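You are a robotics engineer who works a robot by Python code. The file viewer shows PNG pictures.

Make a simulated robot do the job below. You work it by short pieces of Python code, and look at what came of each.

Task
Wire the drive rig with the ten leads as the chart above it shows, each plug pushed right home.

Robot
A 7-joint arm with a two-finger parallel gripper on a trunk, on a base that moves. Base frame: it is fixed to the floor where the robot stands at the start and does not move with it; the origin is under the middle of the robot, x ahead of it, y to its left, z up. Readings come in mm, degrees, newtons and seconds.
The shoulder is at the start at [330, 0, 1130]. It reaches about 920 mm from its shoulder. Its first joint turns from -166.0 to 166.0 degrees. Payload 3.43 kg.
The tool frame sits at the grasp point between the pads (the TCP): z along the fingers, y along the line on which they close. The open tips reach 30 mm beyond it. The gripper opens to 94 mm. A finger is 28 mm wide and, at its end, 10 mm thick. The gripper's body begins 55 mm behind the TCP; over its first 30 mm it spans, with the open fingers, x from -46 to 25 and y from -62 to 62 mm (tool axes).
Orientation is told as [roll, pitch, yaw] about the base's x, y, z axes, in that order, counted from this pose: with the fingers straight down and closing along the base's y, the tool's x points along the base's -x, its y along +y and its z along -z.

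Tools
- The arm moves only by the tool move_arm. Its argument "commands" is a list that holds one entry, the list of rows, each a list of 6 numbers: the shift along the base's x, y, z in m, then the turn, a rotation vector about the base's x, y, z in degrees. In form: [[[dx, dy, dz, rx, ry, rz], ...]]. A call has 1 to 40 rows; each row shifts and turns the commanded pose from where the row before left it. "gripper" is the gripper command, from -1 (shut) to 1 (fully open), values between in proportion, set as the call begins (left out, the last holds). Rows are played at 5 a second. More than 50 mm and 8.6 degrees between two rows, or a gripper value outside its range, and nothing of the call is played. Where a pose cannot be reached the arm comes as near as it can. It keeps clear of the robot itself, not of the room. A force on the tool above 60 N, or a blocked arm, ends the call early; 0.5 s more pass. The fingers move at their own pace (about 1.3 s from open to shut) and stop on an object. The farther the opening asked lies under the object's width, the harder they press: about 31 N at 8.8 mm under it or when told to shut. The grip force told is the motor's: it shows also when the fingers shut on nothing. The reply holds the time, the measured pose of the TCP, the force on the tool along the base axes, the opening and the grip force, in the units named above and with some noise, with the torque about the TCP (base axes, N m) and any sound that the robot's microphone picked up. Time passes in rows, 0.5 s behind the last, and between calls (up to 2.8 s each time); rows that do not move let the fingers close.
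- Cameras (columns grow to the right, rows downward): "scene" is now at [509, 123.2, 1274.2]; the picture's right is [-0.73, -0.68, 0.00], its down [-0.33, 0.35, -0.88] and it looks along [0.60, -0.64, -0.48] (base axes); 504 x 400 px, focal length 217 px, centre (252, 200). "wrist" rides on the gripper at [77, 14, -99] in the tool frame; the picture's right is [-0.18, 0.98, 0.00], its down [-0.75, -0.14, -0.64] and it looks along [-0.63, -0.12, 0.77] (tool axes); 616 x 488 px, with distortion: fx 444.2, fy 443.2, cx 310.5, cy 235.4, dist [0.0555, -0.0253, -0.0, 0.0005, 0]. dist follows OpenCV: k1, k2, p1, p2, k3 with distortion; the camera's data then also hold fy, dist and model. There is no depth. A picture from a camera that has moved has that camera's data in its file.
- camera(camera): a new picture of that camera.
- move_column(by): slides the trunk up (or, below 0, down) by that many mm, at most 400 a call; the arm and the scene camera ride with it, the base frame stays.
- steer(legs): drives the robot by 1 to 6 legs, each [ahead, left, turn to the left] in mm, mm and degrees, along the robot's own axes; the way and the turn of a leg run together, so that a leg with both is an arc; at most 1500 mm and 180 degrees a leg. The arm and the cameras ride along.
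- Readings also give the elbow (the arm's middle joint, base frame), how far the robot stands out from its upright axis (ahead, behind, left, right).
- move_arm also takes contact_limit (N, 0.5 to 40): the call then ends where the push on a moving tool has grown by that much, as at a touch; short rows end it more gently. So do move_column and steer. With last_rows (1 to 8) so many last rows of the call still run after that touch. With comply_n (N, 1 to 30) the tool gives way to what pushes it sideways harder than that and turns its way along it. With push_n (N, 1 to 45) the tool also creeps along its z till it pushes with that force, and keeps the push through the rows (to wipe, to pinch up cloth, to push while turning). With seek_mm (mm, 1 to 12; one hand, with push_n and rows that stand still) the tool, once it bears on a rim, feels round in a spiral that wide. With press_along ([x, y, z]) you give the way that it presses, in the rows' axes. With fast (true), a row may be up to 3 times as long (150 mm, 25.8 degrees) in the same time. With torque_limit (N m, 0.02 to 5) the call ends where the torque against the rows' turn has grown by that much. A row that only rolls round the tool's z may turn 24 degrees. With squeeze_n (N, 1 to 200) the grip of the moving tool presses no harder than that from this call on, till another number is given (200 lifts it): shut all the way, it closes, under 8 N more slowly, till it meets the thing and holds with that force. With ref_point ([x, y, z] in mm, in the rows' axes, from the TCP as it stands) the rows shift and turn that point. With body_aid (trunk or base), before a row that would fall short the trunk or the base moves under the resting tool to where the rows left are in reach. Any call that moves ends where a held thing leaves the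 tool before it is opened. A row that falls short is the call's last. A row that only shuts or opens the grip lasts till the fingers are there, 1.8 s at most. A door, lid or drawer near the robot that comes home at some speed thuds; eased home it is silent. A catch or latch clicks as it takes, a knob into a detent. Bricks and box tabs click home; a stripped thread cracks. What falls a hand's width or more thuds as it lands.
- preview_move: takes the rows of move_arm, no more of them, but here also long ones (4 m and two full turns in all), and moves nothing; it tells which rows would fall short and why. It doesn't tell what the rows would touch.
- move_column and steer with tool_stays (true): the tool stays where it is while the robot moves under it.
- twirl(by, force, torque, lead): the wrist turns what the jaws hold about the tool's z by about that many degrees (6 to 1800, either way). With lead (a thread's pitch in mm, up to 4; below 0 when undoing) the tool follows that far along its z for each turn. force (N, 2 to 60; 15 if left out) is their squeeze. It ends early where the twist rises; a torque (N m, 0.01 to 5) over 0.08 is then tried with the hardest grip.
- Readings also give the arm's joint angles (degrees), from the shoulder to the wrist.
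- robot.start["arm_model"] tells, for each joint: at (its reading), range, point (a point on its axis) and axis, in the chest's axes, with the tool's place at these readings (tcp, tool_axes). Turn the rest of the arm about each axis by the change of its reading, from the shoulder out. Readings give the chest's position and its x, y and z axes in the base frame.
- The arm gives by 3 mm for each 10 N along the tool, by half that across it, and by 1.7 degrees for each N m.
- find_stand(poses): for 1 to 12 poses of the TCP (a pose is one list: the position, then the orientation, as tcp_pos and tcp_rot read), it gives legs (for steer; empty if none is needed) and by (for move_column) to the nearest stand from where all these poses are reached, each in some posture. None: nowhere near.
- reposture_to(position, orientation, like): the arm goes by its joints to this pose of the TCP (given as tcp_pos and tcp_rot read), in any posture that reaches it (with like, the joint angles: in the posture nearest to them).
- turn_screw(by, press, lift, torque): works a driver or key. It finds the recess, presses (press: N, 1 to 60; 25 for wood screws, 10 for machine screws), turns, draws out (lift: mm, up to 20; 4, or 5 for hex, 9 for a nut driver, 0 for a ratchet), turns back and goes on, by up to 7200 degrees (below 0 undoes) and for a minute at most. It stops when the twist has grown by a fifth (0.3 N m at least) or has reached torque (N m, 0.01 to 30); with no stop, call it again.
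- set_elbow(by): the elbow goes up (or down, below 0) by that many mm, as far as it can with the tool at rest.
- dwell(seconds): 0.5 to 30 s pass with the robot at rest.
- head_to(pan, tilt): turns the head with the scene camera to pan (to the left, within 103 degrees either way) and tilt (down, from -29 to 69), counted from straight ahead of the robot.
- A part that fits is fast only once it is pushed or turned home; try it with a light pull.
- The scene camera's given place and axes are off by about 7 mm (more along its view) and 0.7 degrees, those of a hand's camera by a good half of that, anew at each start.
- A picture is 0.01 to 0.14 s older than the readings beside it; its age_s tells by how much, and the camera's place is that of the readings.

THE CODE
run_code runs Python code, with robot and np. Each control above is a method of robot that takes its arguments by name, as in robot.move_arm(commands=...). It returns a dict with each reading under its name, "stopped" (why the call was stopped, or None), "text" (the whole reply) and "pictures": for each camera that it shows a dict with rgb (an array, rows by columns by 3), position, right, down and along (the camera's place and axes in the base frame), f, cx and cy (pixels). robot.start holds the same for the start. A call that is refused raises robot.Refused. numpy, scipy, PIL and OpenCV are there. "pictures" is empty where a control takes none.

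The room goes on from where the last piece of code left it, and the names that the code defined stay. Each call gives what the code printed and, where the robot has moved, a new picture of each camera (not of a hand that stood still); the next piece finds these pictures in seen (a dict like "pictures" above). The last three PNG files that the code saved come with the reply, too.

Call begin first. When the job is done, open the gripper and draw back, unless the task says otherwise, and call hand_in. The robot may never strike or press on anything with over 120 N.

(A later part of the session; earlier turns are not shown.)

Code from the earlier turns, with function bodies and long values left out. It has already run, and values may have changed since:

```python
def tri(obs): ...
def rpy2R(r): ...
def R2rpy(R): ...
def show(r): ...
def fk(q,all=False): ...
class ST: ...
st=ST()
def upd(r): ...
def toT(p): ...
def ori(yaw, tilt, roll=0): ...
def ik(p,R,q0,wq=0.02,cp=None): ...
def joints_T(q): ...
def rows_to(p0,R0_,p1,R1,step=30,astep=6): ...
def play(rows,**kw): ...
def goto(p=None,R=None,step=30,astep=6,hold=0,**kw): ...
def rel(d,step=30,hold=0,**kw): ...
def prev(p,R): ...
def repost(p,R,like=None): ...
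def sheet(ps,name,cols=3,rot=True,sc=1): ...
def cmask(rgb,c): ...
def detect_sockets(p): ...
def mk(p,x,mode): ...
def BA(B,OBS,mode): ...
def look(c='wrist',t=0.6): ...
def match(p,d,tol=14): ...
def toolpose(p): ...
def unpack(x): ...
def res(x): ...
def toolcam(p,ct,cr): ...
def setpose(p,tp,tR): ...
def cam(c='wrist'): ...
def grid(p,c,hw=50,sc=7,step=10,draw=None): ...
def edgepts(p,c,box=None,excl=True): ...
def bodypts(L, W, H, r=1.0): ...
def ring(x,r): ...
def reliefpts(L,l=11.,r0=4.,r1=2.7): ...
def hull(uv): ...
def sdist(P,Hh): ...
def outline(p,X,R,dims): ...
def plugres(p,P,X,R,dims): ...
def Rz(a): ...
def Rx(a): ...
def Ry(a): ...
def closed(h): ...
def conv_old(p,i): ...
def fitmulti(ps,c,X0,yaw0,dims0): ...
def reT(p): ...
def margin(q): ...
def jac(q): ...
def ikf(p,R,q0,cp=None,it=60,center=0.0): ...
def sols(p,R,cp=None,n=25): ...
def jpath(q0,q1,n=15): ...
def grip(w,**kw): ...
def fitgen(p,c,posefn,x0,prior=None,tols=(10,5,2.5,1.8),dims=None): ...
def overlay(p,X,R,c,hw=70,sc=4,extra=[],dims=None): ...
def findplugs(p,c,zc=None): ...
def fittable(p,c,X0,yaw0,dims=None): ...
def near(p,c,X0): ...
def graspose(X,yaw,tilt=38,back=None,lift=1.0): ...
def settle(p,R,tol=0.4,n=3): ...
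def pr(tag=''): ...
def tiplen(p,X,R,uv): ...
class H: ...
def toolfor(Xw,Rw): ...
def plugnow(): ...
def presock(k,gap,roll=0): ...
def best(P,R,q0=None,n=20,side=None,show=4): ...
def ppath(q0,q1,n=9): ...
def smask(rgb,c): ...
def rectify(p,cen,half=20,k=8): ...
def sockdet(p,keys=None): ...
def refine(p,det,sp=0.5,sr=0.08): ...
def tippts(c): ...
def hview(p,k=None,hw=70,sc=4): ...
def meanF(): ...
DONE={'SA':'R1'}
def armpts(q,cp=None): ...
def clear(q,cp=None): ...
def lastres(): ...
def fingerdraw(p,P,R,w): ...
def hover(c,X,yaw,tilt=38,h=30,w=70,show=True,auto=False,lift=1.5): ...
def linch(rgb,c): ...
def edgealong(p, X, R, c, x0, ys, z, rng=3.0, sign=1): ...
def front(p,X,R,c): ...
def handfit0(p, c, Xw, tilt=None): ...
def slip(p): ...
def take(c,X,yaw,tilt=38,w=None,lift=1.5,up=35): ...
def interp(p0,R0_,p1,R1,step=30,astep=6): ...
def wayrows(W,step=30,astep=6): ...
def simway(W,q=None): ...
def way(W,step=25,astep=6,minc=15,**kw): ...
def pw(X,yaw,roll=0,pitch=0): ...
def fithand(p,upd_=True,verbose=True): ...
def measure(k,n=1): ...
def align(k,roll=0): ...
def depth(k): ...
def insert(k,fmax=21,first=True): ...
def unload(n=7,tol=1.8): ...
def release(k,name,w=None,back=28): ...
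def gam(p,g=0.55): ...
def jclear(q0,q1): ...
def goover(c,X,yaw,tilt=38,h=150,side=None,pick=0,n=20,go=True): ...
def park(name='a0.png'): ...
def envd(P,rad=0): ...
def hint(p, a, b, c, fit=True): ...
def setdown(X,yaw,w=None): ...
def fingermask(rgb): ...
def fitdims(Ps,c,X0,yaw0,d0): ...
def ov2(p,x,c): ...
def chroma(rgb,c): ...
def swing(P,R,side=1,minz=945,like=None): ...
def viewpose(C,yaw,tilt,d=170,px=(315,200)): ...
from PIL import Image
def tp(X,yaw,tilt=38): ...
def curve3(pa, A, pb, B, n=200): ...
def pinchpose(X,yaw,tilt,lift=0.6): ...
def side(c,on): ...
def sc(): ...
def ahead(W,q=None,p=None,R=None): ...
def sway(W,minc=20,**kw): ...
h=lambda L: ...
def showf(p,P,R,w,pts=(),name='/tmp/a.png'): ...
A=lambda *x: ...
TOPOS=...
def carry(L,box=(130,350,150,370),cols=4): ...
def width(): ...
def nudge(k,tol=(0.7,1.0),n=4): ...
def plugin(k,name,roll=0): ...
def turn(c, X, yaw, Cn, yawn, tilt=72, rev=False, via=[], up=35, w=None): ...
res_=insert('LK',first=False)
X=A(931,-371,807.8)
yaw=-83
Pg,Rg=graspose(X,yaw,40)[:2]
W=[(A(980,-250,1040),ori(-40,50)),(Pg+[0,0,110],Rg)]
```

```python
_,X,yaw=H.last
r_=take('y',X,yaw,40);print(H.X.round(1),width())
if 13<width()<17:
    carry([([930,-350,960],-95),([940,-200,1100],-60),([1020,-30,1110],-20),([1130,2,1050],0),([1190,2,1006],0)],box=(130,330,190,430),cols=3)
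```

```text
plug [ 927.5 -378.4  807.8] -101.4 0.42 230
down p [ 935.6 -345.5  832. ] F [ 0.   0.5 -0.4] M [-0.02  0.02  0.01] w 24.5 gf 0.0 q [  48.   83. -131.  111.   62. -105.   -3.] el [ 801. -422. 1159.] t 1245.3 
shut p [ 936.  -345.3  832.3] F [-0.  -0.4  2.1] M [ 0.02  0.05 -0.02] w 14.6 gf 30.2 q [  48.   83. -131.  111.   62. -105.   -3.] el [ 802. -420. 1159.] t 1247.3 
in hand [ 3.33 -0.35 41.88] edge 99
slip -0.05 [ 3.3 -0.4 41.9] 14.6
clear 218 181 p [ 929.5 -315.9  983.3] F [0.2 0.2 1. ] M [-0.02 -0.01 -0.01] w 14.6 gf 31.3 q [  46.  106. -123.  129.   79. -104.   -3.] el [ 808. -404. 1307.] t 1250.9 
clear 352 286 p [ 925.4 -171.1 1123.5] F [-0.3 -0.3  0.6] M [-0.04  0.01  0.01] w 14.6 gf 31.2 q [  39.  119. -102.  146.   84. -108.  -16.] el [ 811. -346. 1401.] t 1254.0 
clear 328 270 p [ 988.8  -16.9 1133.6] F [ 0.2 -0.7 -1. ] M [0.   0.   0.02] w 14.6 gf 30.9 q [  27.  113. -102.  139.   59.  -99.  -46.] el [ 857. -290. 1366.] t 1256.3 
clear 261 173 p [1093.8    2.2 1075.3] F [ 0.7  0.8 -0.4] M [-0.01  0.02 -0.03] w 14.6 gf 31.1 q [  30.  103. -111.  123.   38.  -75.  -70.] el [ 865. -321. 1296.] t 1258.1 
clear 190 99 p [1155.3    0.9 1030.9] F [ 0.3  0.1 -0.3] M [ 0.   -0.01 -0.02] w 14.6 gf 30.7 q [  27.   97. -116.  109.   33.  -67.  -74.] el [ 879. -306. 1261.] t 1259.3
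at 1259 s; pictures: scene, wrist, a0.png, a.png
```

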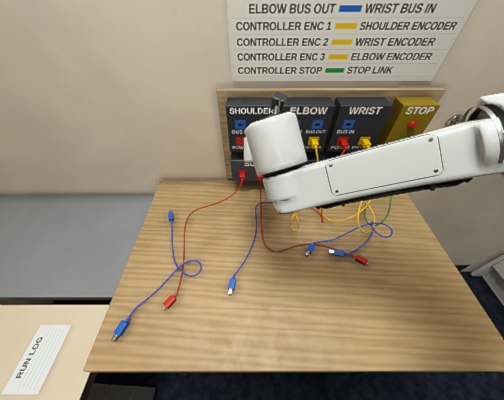

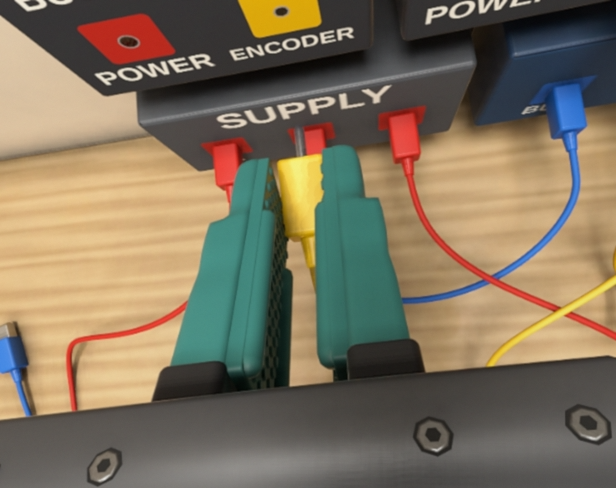

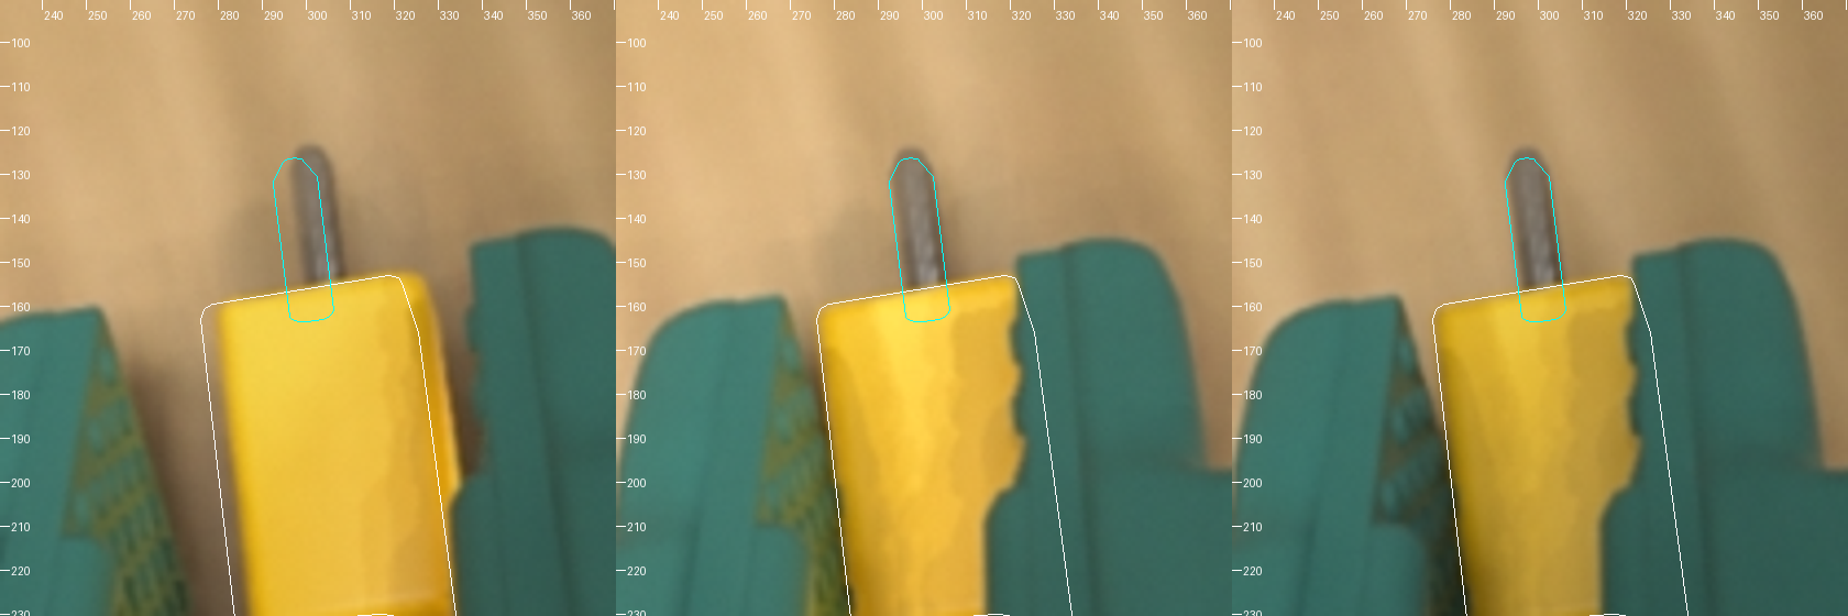

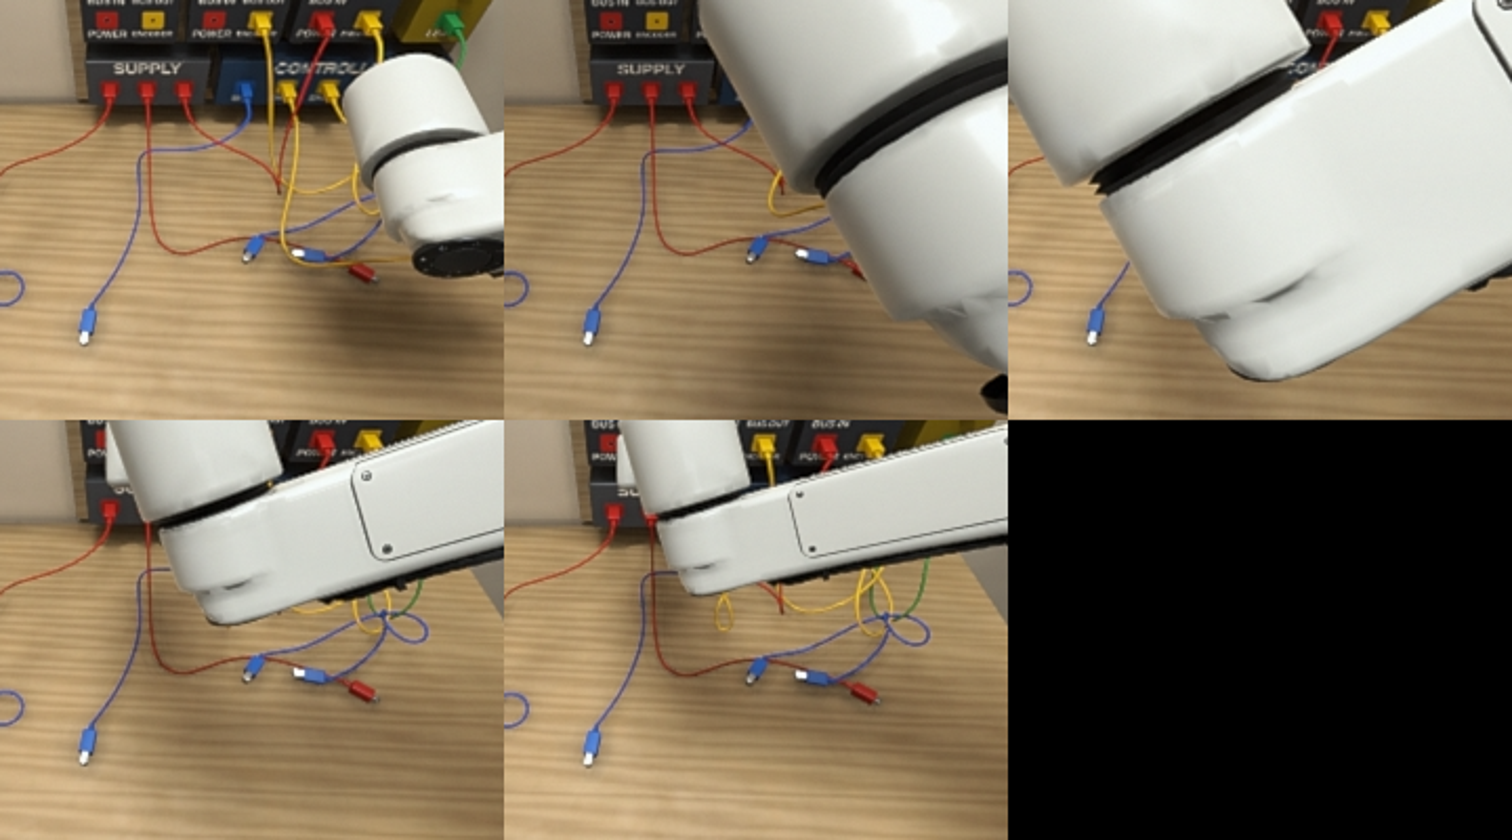

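```python
ok=plugin('SE','Y2');print(ok,DONE)
```

```text
clear 154 64 p [1192.9    1.8 1027. ] F [-0.2 -0.4 -0.2] M [-0.01 -0.03 -0.01] w 14.6 gf 31.0 q [  25.   96. -116.  101.   35.  -63.  -78.] el [ 884. -291. 1255.] t 1260.4 
slip 0.1 seen {'SP': [-0.3, -0.2], 'SE': [-0.5, -0.0], 'EP': [-0.9, -0.4]} corr [ 0.29  0.49 -0.37] tip-sock [-10.38  -0.23  -0.2 ] ypr [ 0.3 -0.  -0.2]
slip 0.1 seen {'SP': [-1.1, 1.7], 'SE': [-0.5, 1.7], 'EP': [-0.1, 1.6], 'SO': [-0.6, 1.2]} corr [-0.49  0.45 -0.53] tip-sock [-5.31 -0.23 -0.43] ypr [-0.1 -0.1 -0.1]
slip 0.15 seen {'SP': [0.0, 1.3], 'SE': [0.3, 1.5], 'EP': [0.5, 1.0], 'SO': [0.4, 0.9]} corr [-0.24 -0.41 -0.55] tip-sock [-3.03 -0.17  0.09] ypr [-0.1 -0.1 -0.2]
clear [148.  59.] [-0.27 -0.26 -0.37]
aligned True
   [ 0.2 -0.5 -2.1] [-0.3 -0.2 -0.1]  
   [-0.4  0.1 -1. ] [-1.4 -0.2  0.4]  
   [ 3.1  0.4 -0.2] [-1.3 -0.1  1.2]  
   [ 3.6  0.6 -0.2] [-3.1  0.1  1.3]  
   [4.1 1.  0.3] [-4.   0.3  1.3]  
   [ 5.6  0.3 -0.3] [-2.5  1.1  0.9]  
   [ 6.6 -0.   0.4] [-4.2 -0.8  1.8]  
   [ 6.5 -0.1 -0.5] [-6.7 -0.1  2. ]  
   [ 7.2  0.5 -0.6] [-9.  -2.   1.2]  
   [ 8.4 -0.4 -0.4] [-11.6  -1.5   1. ]  
   [11.6 -0.3 -0.5] [-9.1 -0.8  0.2] snap 
   [13.6 -0.9  0.3] [-10.1  -0.8   0.7]  
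   [13.7 -1.1  0.4] [-13.  -1.   1.]  
   [13.7 -1.   0.4] [-16.2  -2.2   0.9]  
home
unloaded [-1.4 -0.2  0.1]
slip 2.35 seen {'SP': [-1.0, 1.7], 'EP': [0.2, 1.5], 'SO': [-0.4, 1.0]} corr [-0.4   0.28 -0.33] tip-sock [13.01  0.24  0.74] ypr [-0.1  0.1  0.1]
body front to plate 0.51
 p [1197.7    1.6 1050.3] F [-0.1  0.7 -1.2] M [0.03 0.   0.02] w 27.0 gf 0.1 q [  24.   99. -114.  101.   39.  -62.  -79.] el [ 882. -288. 1274.] t 1284.2 
True {'SA': 'R1', 'CB': 'B1', 'SC': 'R3', 'SB': 'R2', 'CS': 'G', 'E2': 'Y1', 'E3': 'Y3', 'WE': 'Y1', 'EE': 'Y3', 'E1': 'Y2', 'WP': 'R3', 'LK': 'G', 'SE': 'Y2'}
at 1284 s; pictures: scene, wrist, a0.png, a1.png
```

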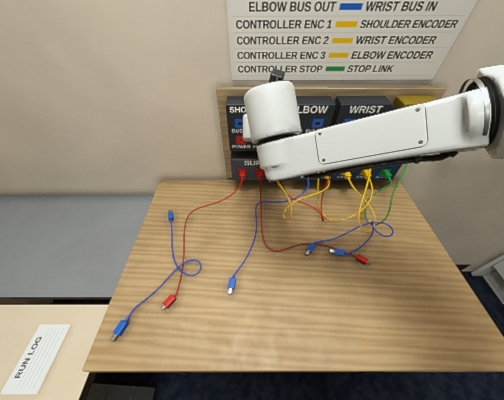

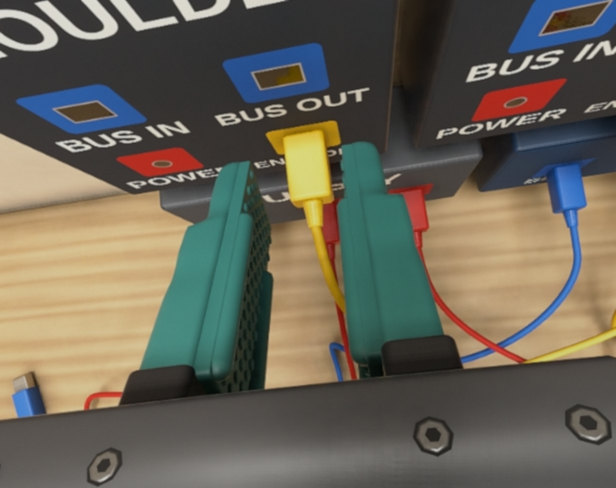

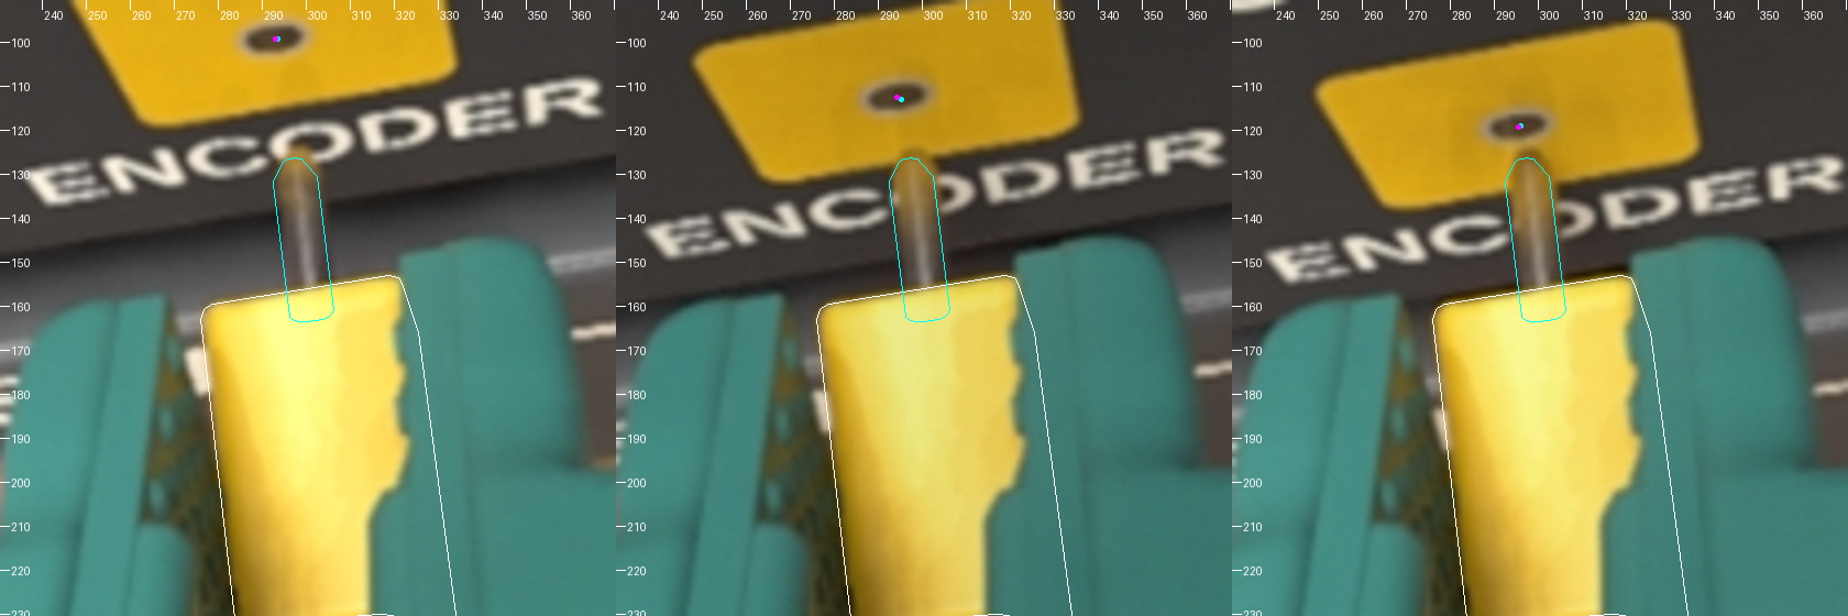

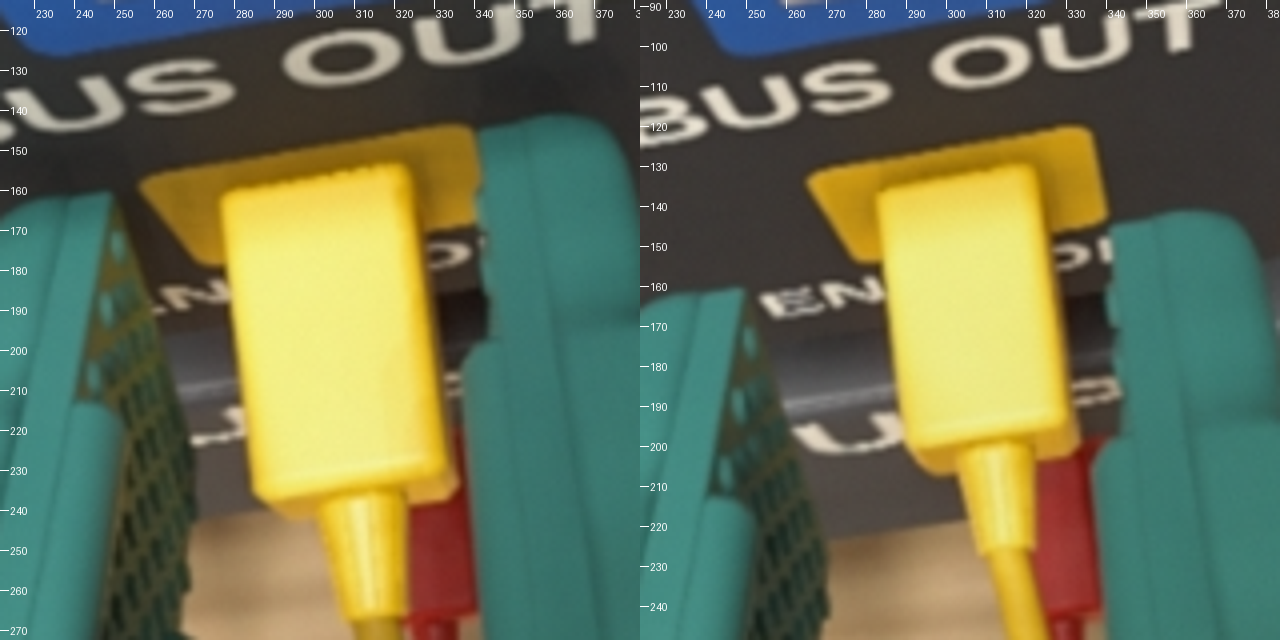

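```python
sway([(st.p+[-60,0,45],st.R)],gripper=1)
ps=[]
for C,yaw,tilt,d,px in [(A(1040,-240,815),0,50,300,(315,215)),(A(960,220,810),0,60,400,(315,190))]:
    P,R=viewpose(C,yaw,tilt,d,px=px);print(P.round())
    if sway([(A((st.p[0]+P[0])/2,(st.p[1]+P[1])/2,1080),R),(P,R)],hold=1): ps.append(look())
pJ,pK=ps
Image.fromarray(pJ['rgb']).resize((1232,976),Image.BICUBIC).save('/tmp/a.png')
Image.fromarray(pK['rgb']).resize((1232,976),Image.BICUBIC).save('/tmp/b.png')
```

```text
clear 232 140 p [1137.3   -0.4 1097.6] F [-0.3 -0.2  0. ] M [ 0.   -0.01 -0.02] w 94.1 gf 0.0 q [  29.  104. -110.  115.   42.  -70.  -76.] el [ 868. -315. 1309.] t 1285.5 
[1022. -253.  993.]
clear 259 167 p [1078.5 -124.2 1077.4] F [0.1 0.3 0.3] M [-0.03  0.02  0.01] w 94.1 gf 0.0 q [  49.  108. -109.  129.   48.  -62.  -82.] el [ 792. -414. 1334.] t 1287.3 
clear 254 196 p [1023.7 -252.6  996.2] F [ 0.1 -0.1 -0.1] M [0.01 0.04 0.01] w 94.1 gf 0.1 q [  69.  100. -120.  134.   29.  -54.  -88.] el [ 697. -501. 1275.] t 1289.1 
[ 964.  201. 1089.]
clear 311 219 p [ 994.5  -27.6 1077.3] F [-0.4 -0.  -0.4] M [-0.    0.01 -0.02] w 94.1 gf 0.1 q [  38.  108. -101.  137.   64.  -75.  -74.] el [ 831. -358. 1336.] t 1292.2 
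clear 162 164 p [ 961.2  202.9 1087.3] F [ 0.1  1.1 -1.1] M [-0.02 -0.03  0.  ] w 94.1 gf 0.0 q [   1.  106. -102.  115.   72.  -86.  -63.] el [ 888. -137. 1327.] t 1294.8
at 1295 s; pictures: scene, wrist, a.png, b.png
```

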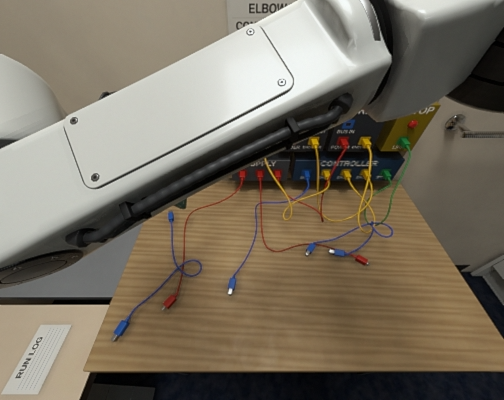

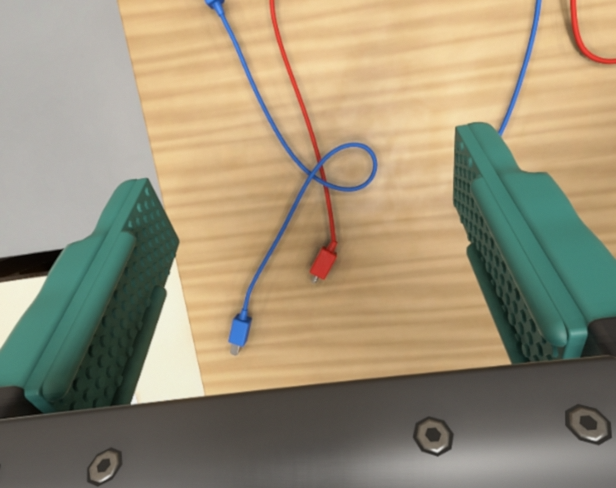

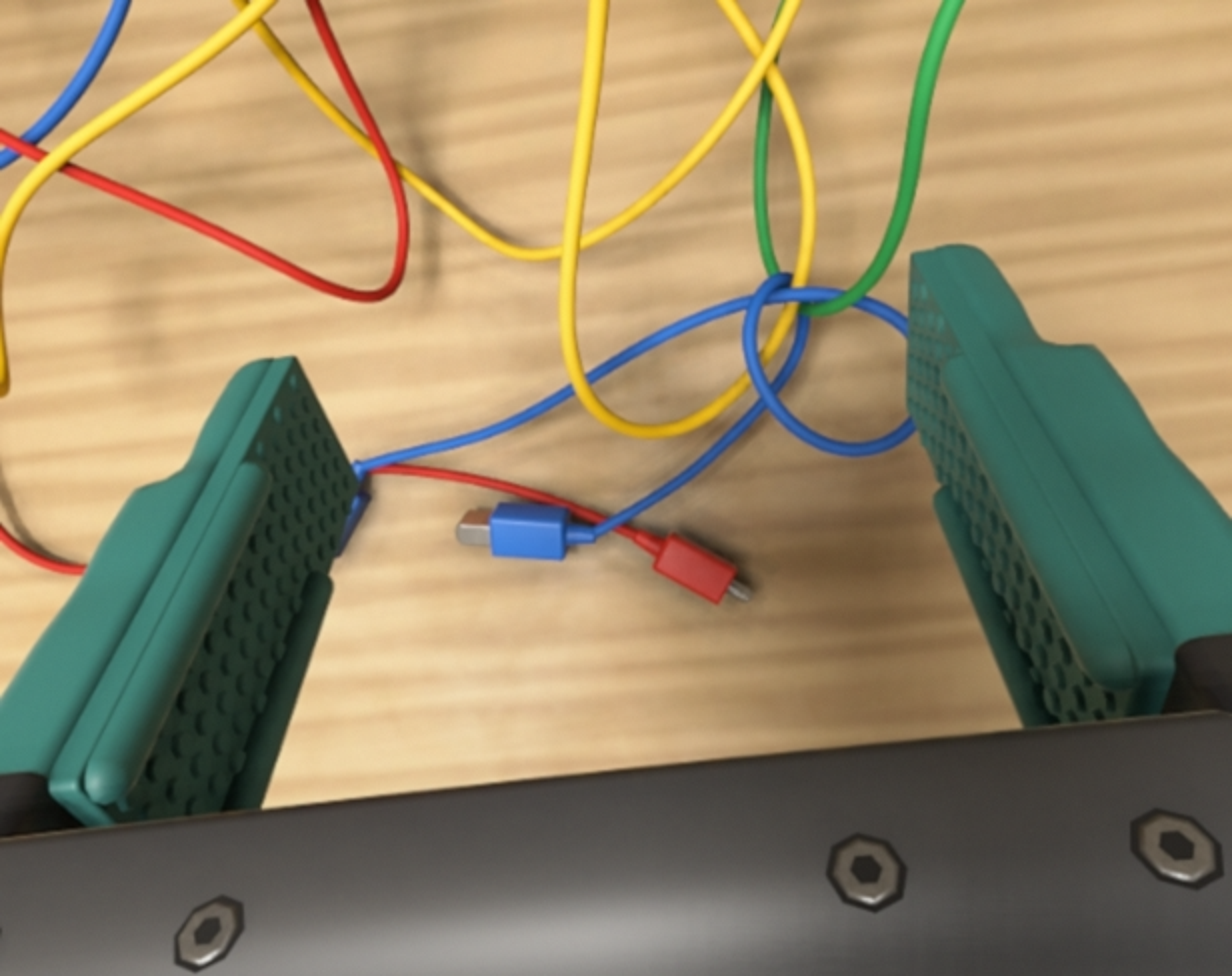

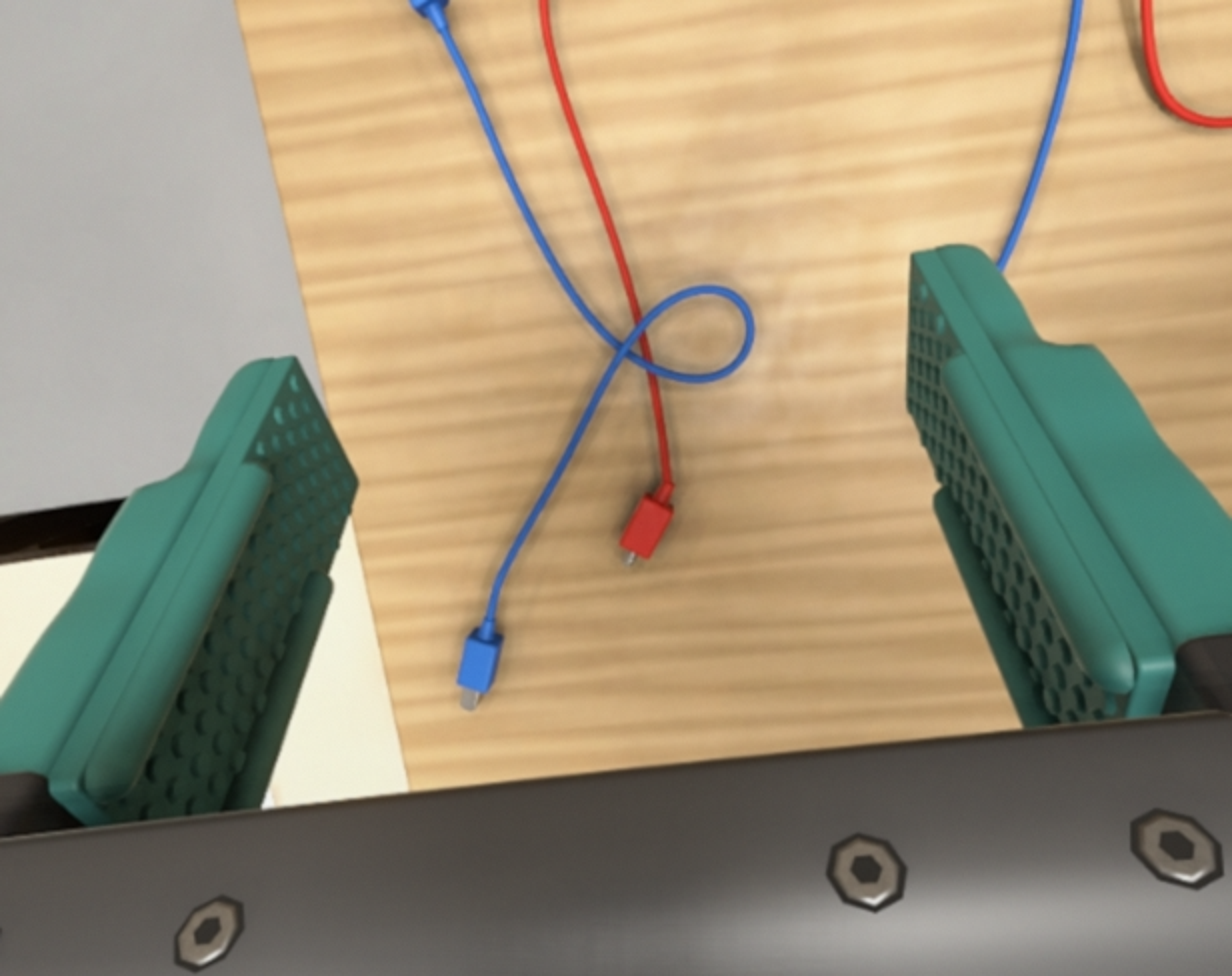

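```python
X,yaw=hint(pK,(328,250),(319,277),'r')
Pg,Rg=graspose(X,yaw,40)[:2]
off=A(0,260,0)
TOPL=[(P+off,R) for P,R in TOPOS]
W=[(A(1040,100,1060),ori(15,40))]+TOPL[:3]+[(A(930,130,1010),ori(125,35)),(Pg+[0,0,110],Rg)]
simway(W+[(Pg,Rg)])
```

```text
hint [878.2 228.2 806.8] 153.3 27.0
fit [879.6 230.5 806.8] 144.2 0.33 127
  sim [1040.  100. 1060.] [  21.  104. -116.  125.   33.  -71.  -68.] clear [192. 189.] err 0.0
  sim [1060.   90. 1030.] [  29.   94. -123.  120.   -3.  -56.  -68.] clear [208. 165.] err 0.0
  sim [1030.   60. 1030.] [  51.   66. -111.  108.  -58.  -11.  -60.] clear [139. 163.] err 0.0
  sim [ 990.   30. 1030.] [ 56.  53. -94.  99. -52.  42. -78.] clear [130. 163.] err 0.0
  sim [ 930.  130. 1010.] [ 28.  74. -96.  86. -51.  65. -81.] clear [111. 155.] err 0.0
  sim [907. 211. 942.] [  7.  73. -99.  66. -51.  74. -96.] clear [ 97. 141.] err 0.0
  sim [907. 211. 832.] [   3.   64. -102.   53.  -52.   73. -108.] clear [59. 31.] err 0.0
   every row is in reach
at 1295 s; pictures: scene, wrist
```

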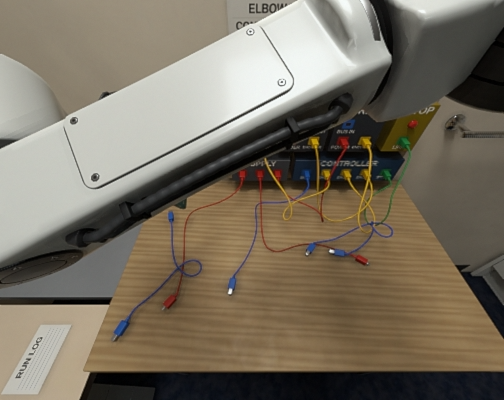

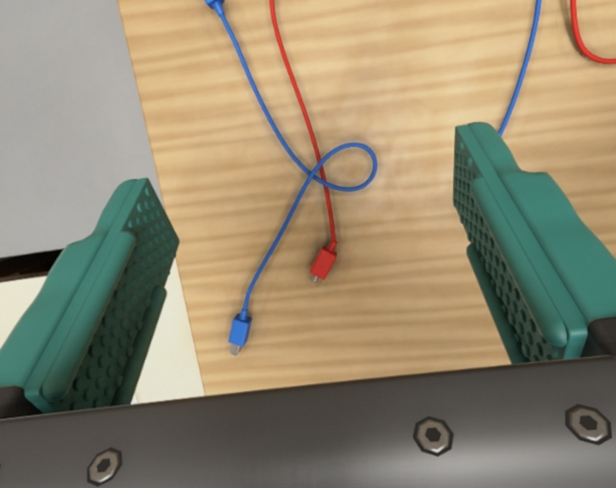

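```python
if sway(W): r_=hover('r',X,yaw,40,h=35,w=44)
```

```text
clear 286 204 p [1041.5   98.5 1058.4] F [-1.3 -0.6 -0.8] M [-0.02 -0.01 -0.01] w 94.1 gf 0.0 q [  21.  103. -115.  125.   32.  -71.  -69.] el [ 886. -269. 1300.] t 1297.1 
clear 211 168 p [1057.4   92.3 1031.9] F [-0.7  0.1 -0.1] M [ 0.   -0.01 -0.02] w 94.1 gf 0.1 q [  29.   94. -122.  120.   -2.  -57.  -70.] el [ 873. -316. 1236.] t 1298.4 
clear 142 163 p [1031.5   56.8 1031.6] F [-1.1  1.   0.3] M [-0.01  0.02 -0.01] w 94.1 gf 0.0 q [  51.   66. -111.  109.  -54.  -12.  -64.] el [ 770. -410. 1071.] t 1299.9 
clear 140 164 p [ 990.    32.4 1029.1] F [ 0.4 -0.5  0.1] M [ 0.03 -0.01  0.  ] w 94.1 gf 0.1 q [ 56.  55. -97.  99. -48.  40. -81.] el [ 732. -396. 1013.] t 1301.6 
clear 111 154 p [ 932.4  129.7 1009.3] F [ 0.   0.2 -0.2] M [0.03 0.01 0.04] w 94.1 gf 0.0 q [ 27.  76. -98.  86. -48.  64. -82.] el [ 868. -301. 1136.] t 1303.7 
clear 110 140 p [905.6 210.2 941.3] F [-0.1 -0.  -0.7] M [ 0.02 -0.    0.01] w 94.1 gf 0.0 q [   8.   74. -100.   67.  -49.   73.  -96.] el [ 887. -180. 1121.] t 1305.1 
plug [878.3 231.9 806.8] 144.2 0.4 251
at 1307 s; pictures: scene, wrist, a0.png
```

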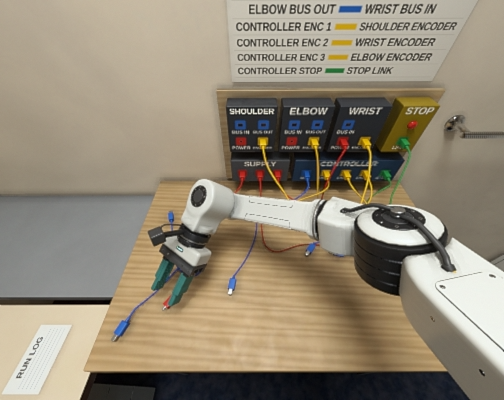

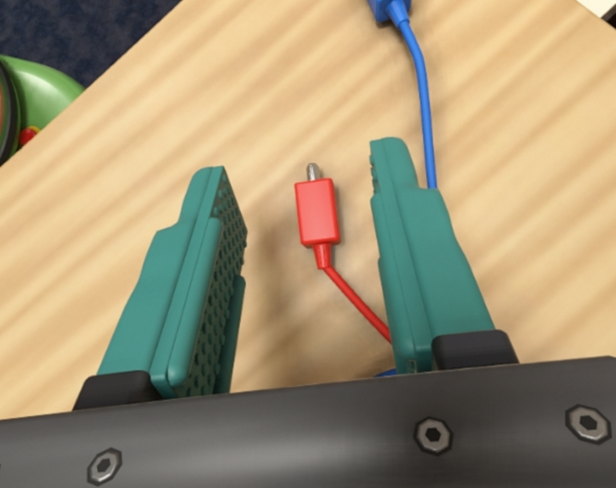

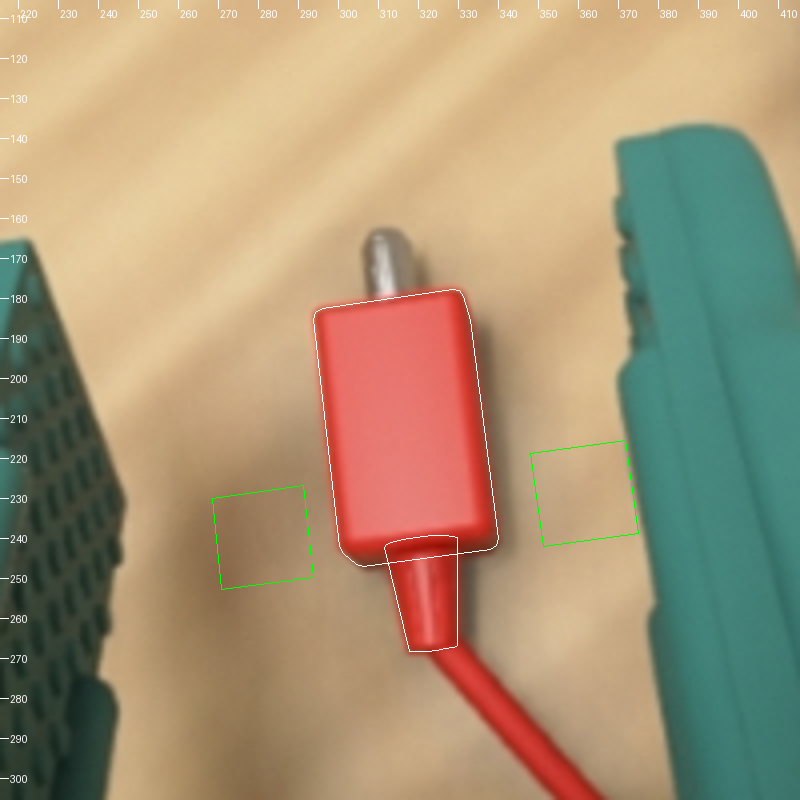

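```python
_,X,yaw=H.last
r_=take('r',X,yaw,40,up=10);print(H.X.round(1),width())
if 13<width()<17:
    carry([([850,170,822],150),([815,110,845],150),([810,20,900],140)],box=(170,370,90,330),cols=3)
```

```text
plug [878.7 232.6 806.8] 144.2 0.45 221
down p [904.1 211.5 830.6] F [ 0.5 -0.4 -0.1] M [-0.   -0.02  0.  ] w 25.0 gf 0.1 q [   3.   64. -104.   53.  -50.   72. -109.] el [ 863. -147. 1061.] t 1311.3 
shut p [904.4 211.3 830.4] F [ 0.4 -0.6  1.1] M [-0.   -0.04 -0.05] w 15.0 gf 31.2 q [   3.   64. -104.   53.  -50.   72. -109.] el [ 863. -147. 1061.] t 1313.6 
in hand [ 3.91 -0.35 42.1 ] edge 95
slip 0.0 [ 3.9 -0.4 42.1] 15.0
clear 71 44 p [879.5 152.5 845.3] F [ 0.1  0.5 -1. ] M [-0.03 -0.03  0.02] w 15.0 gf 30.7 q [  13.   66. -106.   66.  -54.   74. -108.] el [ 864. -205. 1068.] t 1316.6 
clear 94 68 p [846.3  94.3 870.2] F [ 0.7  0.2 -0.8] M [ 0.01 -0.01  0.  ] w 15.0 gf 31.3 q [  25.   68. -110.   82.  -57.   73. -104.] el [ 857. -277. 1084.] t 1317.8 
clear 148 121 p [837.   -3.8 921.1] F [-0.3  0.2 -0.4] M [-0.01  0.03 -0.01] w 15.0 gf 30.7 q [  46.   73. -111.  100.  -58.   70.  -96.] el [ 803. -390. 1112.] t 1319.4
at 1319 s; pictures: scene, wrist, a0.png, a.png
```

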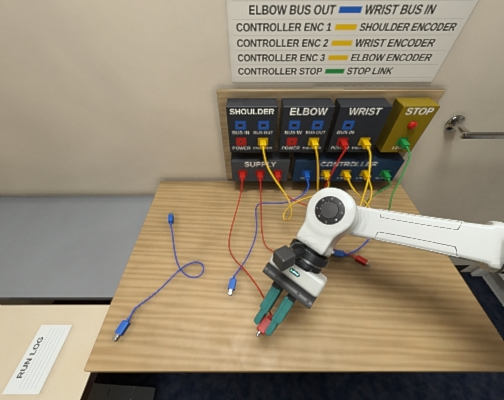

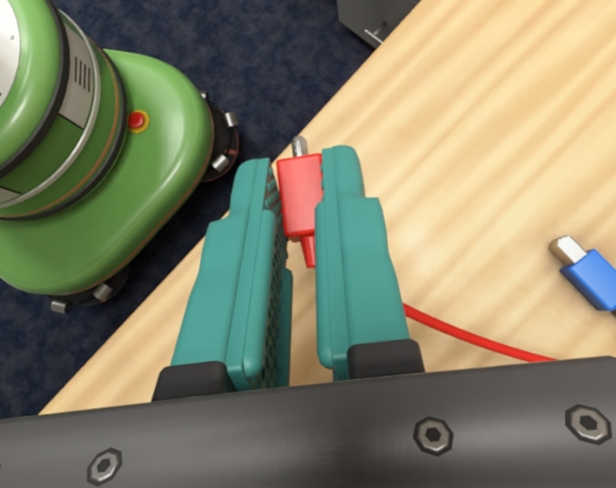

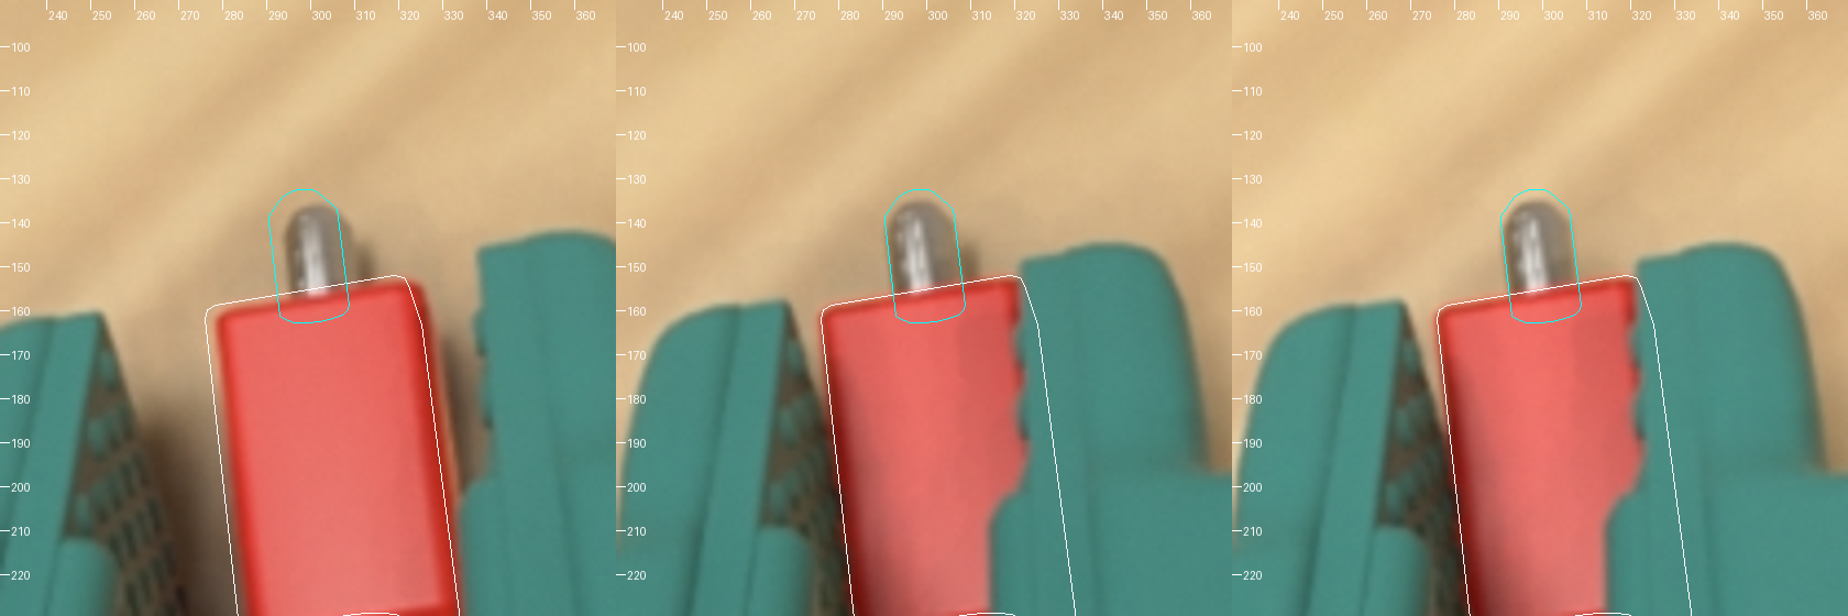

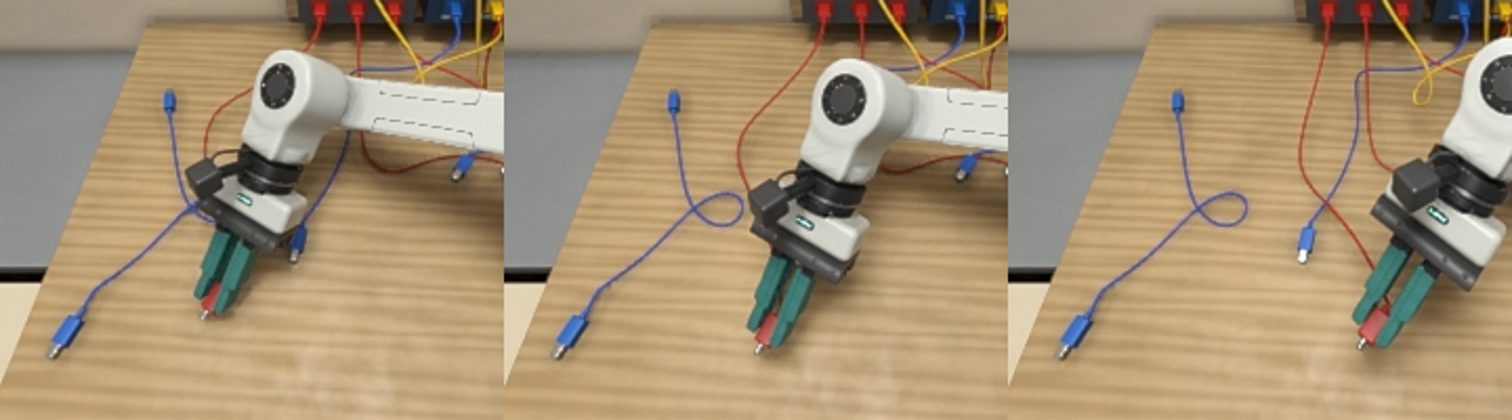

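```python
carry([([880,40,1020],115,0,-10),([980,60,1050],85,0,-30),([1040,50,1055],55,0,-32),([1090,10,1055],28,0,-12),([1140,-60,1035],0),([1190,-78,1006],0)],box=(130,330,170,410),cols=3)
```

```text
clear 171 209 p [ 896.3    8.  1037.5] F [-0.2 -0.2 -1.2] M [ 0.02  0.01 -0.01] w 15.0 gf 31.1 q [  52.   75. -101.  105.  -48.   60.  -80.] el [ 783. -428. 1131.] t 1321.9 
clear 170 180 p [ 978.2   16.8 1055.4] F [ 0.6 -0.4 -0.3] M [-0.01  0.02  0.  ] w 15.0 gf 30.6 q [ 59.  60. -98. 104. -47.  37. -77.] el [ 730. -422. 1044.] t 1324.0 
clear 173 188 p [1014.1   15.7 1054.1] F [-0.6 -0.4 -0.6] M [ 0.01  0.01 -0.04] w 15.0 gf 31.4 q [  58.   73. -113.  114.  -56.  -10.  -57.] el [ 754. -448. 1115.] t 1325.8 
clear 259 192 p [1057.4  -10.  1072.7] F [ 0.7 -0.5 -0.2] M [-0.01 -0.01 -0.02] w 15.0 gf 31.1 q [  41.  108. -126.  128.   -4.  -47.  -61.] el [ 824. -383. 1330.] t 1327.7 
clear 247 156 p [1104.5  -60.2 1057.6] F [-0.2 -0.8 -1.2] M [ 0.02  0.01 -0.02] w 15.0 gf 30.9 q [  37.  106. -119.  124.   31.  -66.  -66.] el [ 843. -356. 1322.] t 1329.6 
clear 191 98 p [1155.3  -77.8 1029.1] F [-0.5  0.5 -0.2] M [-0.07 -0.02  0.01] w 15.0 gf 30.9 q [  36.  102. -121.  113.   30.  -59.  -71.] el [ 849. -358. 1296.] t 1331.3
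at 1331 s; pictures: scene, wrist, a.png
```

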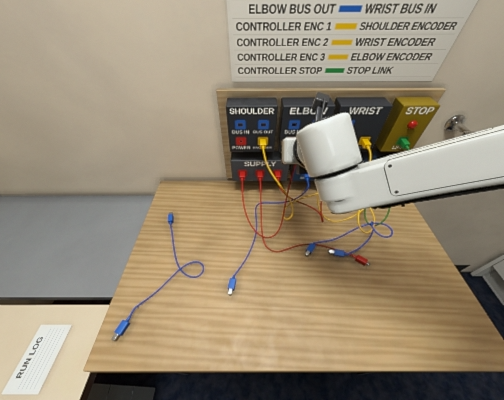

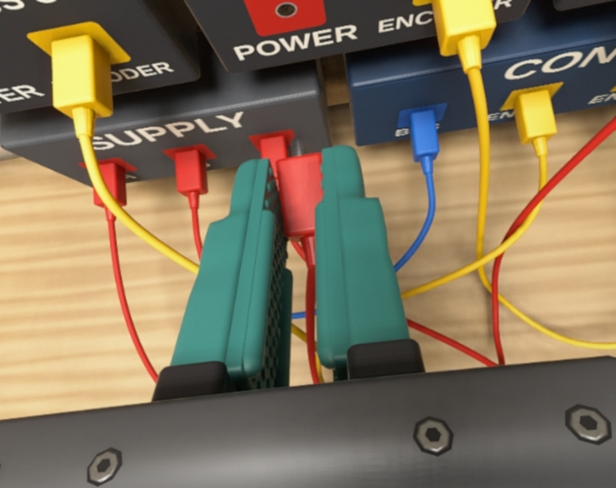

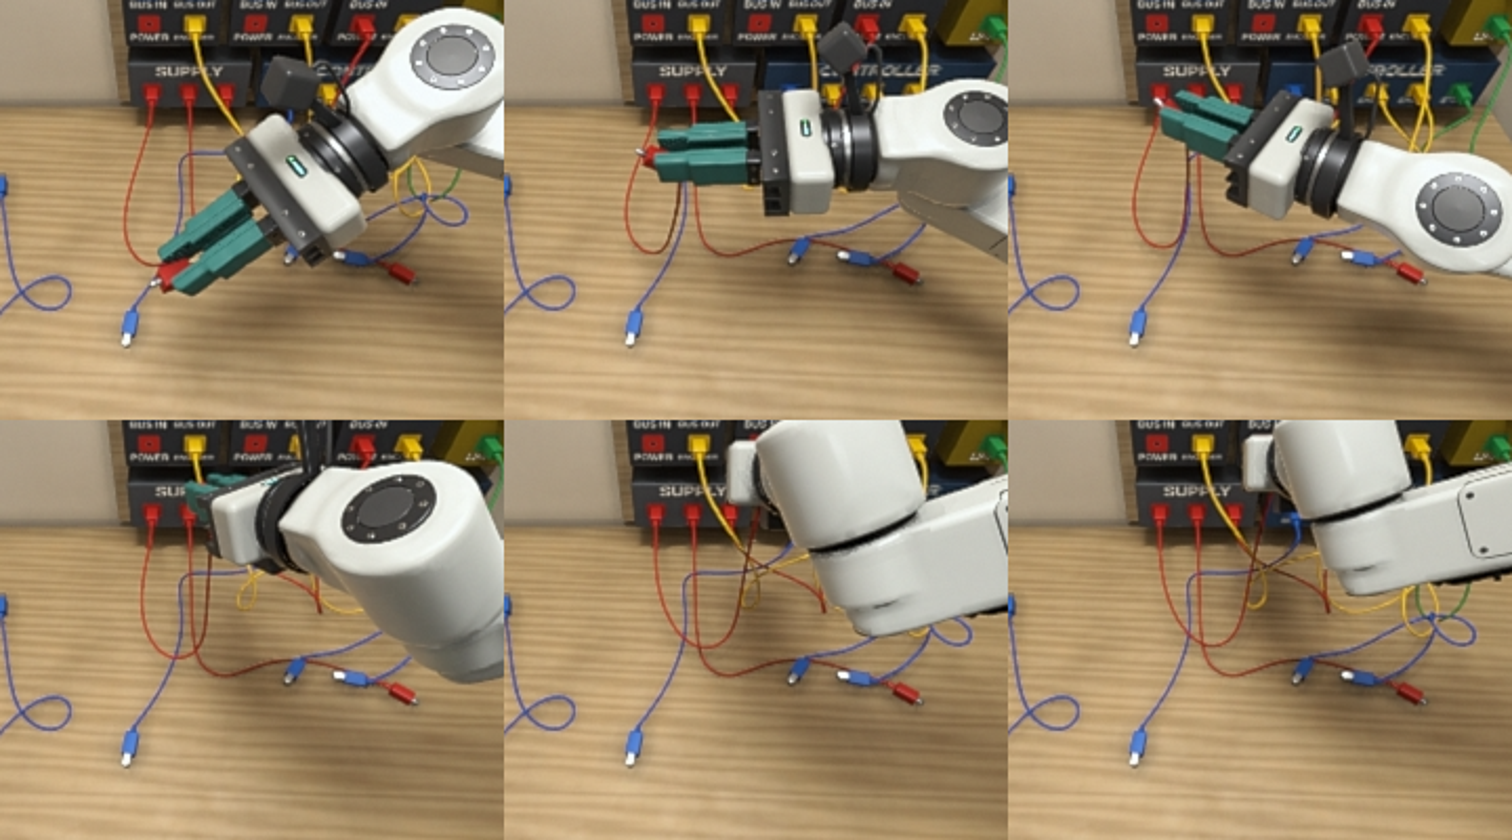

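```python
ok=plugin('EP','R1');print(ok,DONE)
```

```text
clear 153 65 p [1194.2  -77.8 1027.6] F [ 0.3 -0.2 -0.5] M [ 0.   -0.03 -0.01] w 15.0 gf 30.8 q [  33.  101. -121.  105.   31.  -54.  -74.] el [ 860. -341. 1284.] t 1332.4 
slip 0.15 seen {'EP': [-0.2, -0.2]} corr [0.07 0.2  0.06] tip-sock [-10.5    0.05   0.71] ypr [ 0.1 -0.3  0.3]
slip 0.15 seen {'EP': [-0.3, -2.2], 'EI': [-0.3, -1.9]} corr [0.52 0.43 1.11] tip-sock [-6.4  -0.07 -0.17] ypr [ 0.1  0.2 -0.2]
slip 0.15 seen {'EP': [0.1, 0.5], 'EI': [0.1, 0.5]} corr [-0.15 -0.11 -0.23] tip-sock [-2.96 -0.03 -0.13] ypr [ 0.1 -0.2 -0.2]
clear [145.  58.] [ 0.14  0.11 -0.39]
aligned True
   [-1.1  1.4  0.5] [ 0.   0.2 -0.1]  
   [ 0.1 -1.4  0.7] [-0.1 -0.3 -1.3]  
   [2.2 0.  0.6] [-2.1 -0.3 -2.9]  
   [ 2.8 -0.7  1.2] [-3.6 -0.7 -2.2]  
   [ 4.1 -0.5 -0.3] [-4.6 -1.1 -1.2]  
   [ 4.6 -0.1 -0.8] [-6.6 -0.8 -0.4]  
   [ 4.8 -1.5 -0.1] [-8.2 -1.1  0.2]  
   [ 5.4 -1.4 -1. ] [-10.6  -1.5   0.5]  
   [ 8.5 -1.6 -0.2] [-9.3 -0.8 -0.4] snap 
   [ 9.  -1.5 -0.2] [-8.8 -1.2  0.3]  
   [10.1 -1.4  0.1] [-9.9 -1.1  0.6]  
   [10.2 -1.4  0.1] [-14.6  -2.    1. ]  
   [10.2 -1.4  0.2] [-17.7  -1.2   0.6]  
home
unloaded [-1.1  1.   0.4]
slip 0.1 seen {'EI': [-0.4, -0.6], 'EO': [-0.7, -0.7]} corr [0.27 0.42 0.17] tip-sock [10.47 -0.02 -0.09] ypr [-0.  -0.3  0. ]
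body front to plate 1.17
 p [1198.1  -79.4 1047.2] F [ 0.3  0.7 -0.3] M [0.01 0.   0.02] w 27.0 gf 0.1 q [  34.  103. -119.  105.   34.  -54.  -76.] el [ 857. -341. 1297.] t 1357.2 
True {'SA': 'R1', 'CB': 'B1', 'SC': 'R3', 'SB': 'R2', 'CS': 'G', 'E2': 'Y1', 'E3': 'Y3', 'WE': 'Y1', 'EE': 'Y3', 'E1': 'Y2', 'WP': 'R3', 'LK': 'G', 'SE': 'Y2', 'EP': 'R1'}
at 1357 s; pictures: scene, wrist, a0.png, a1.png
```

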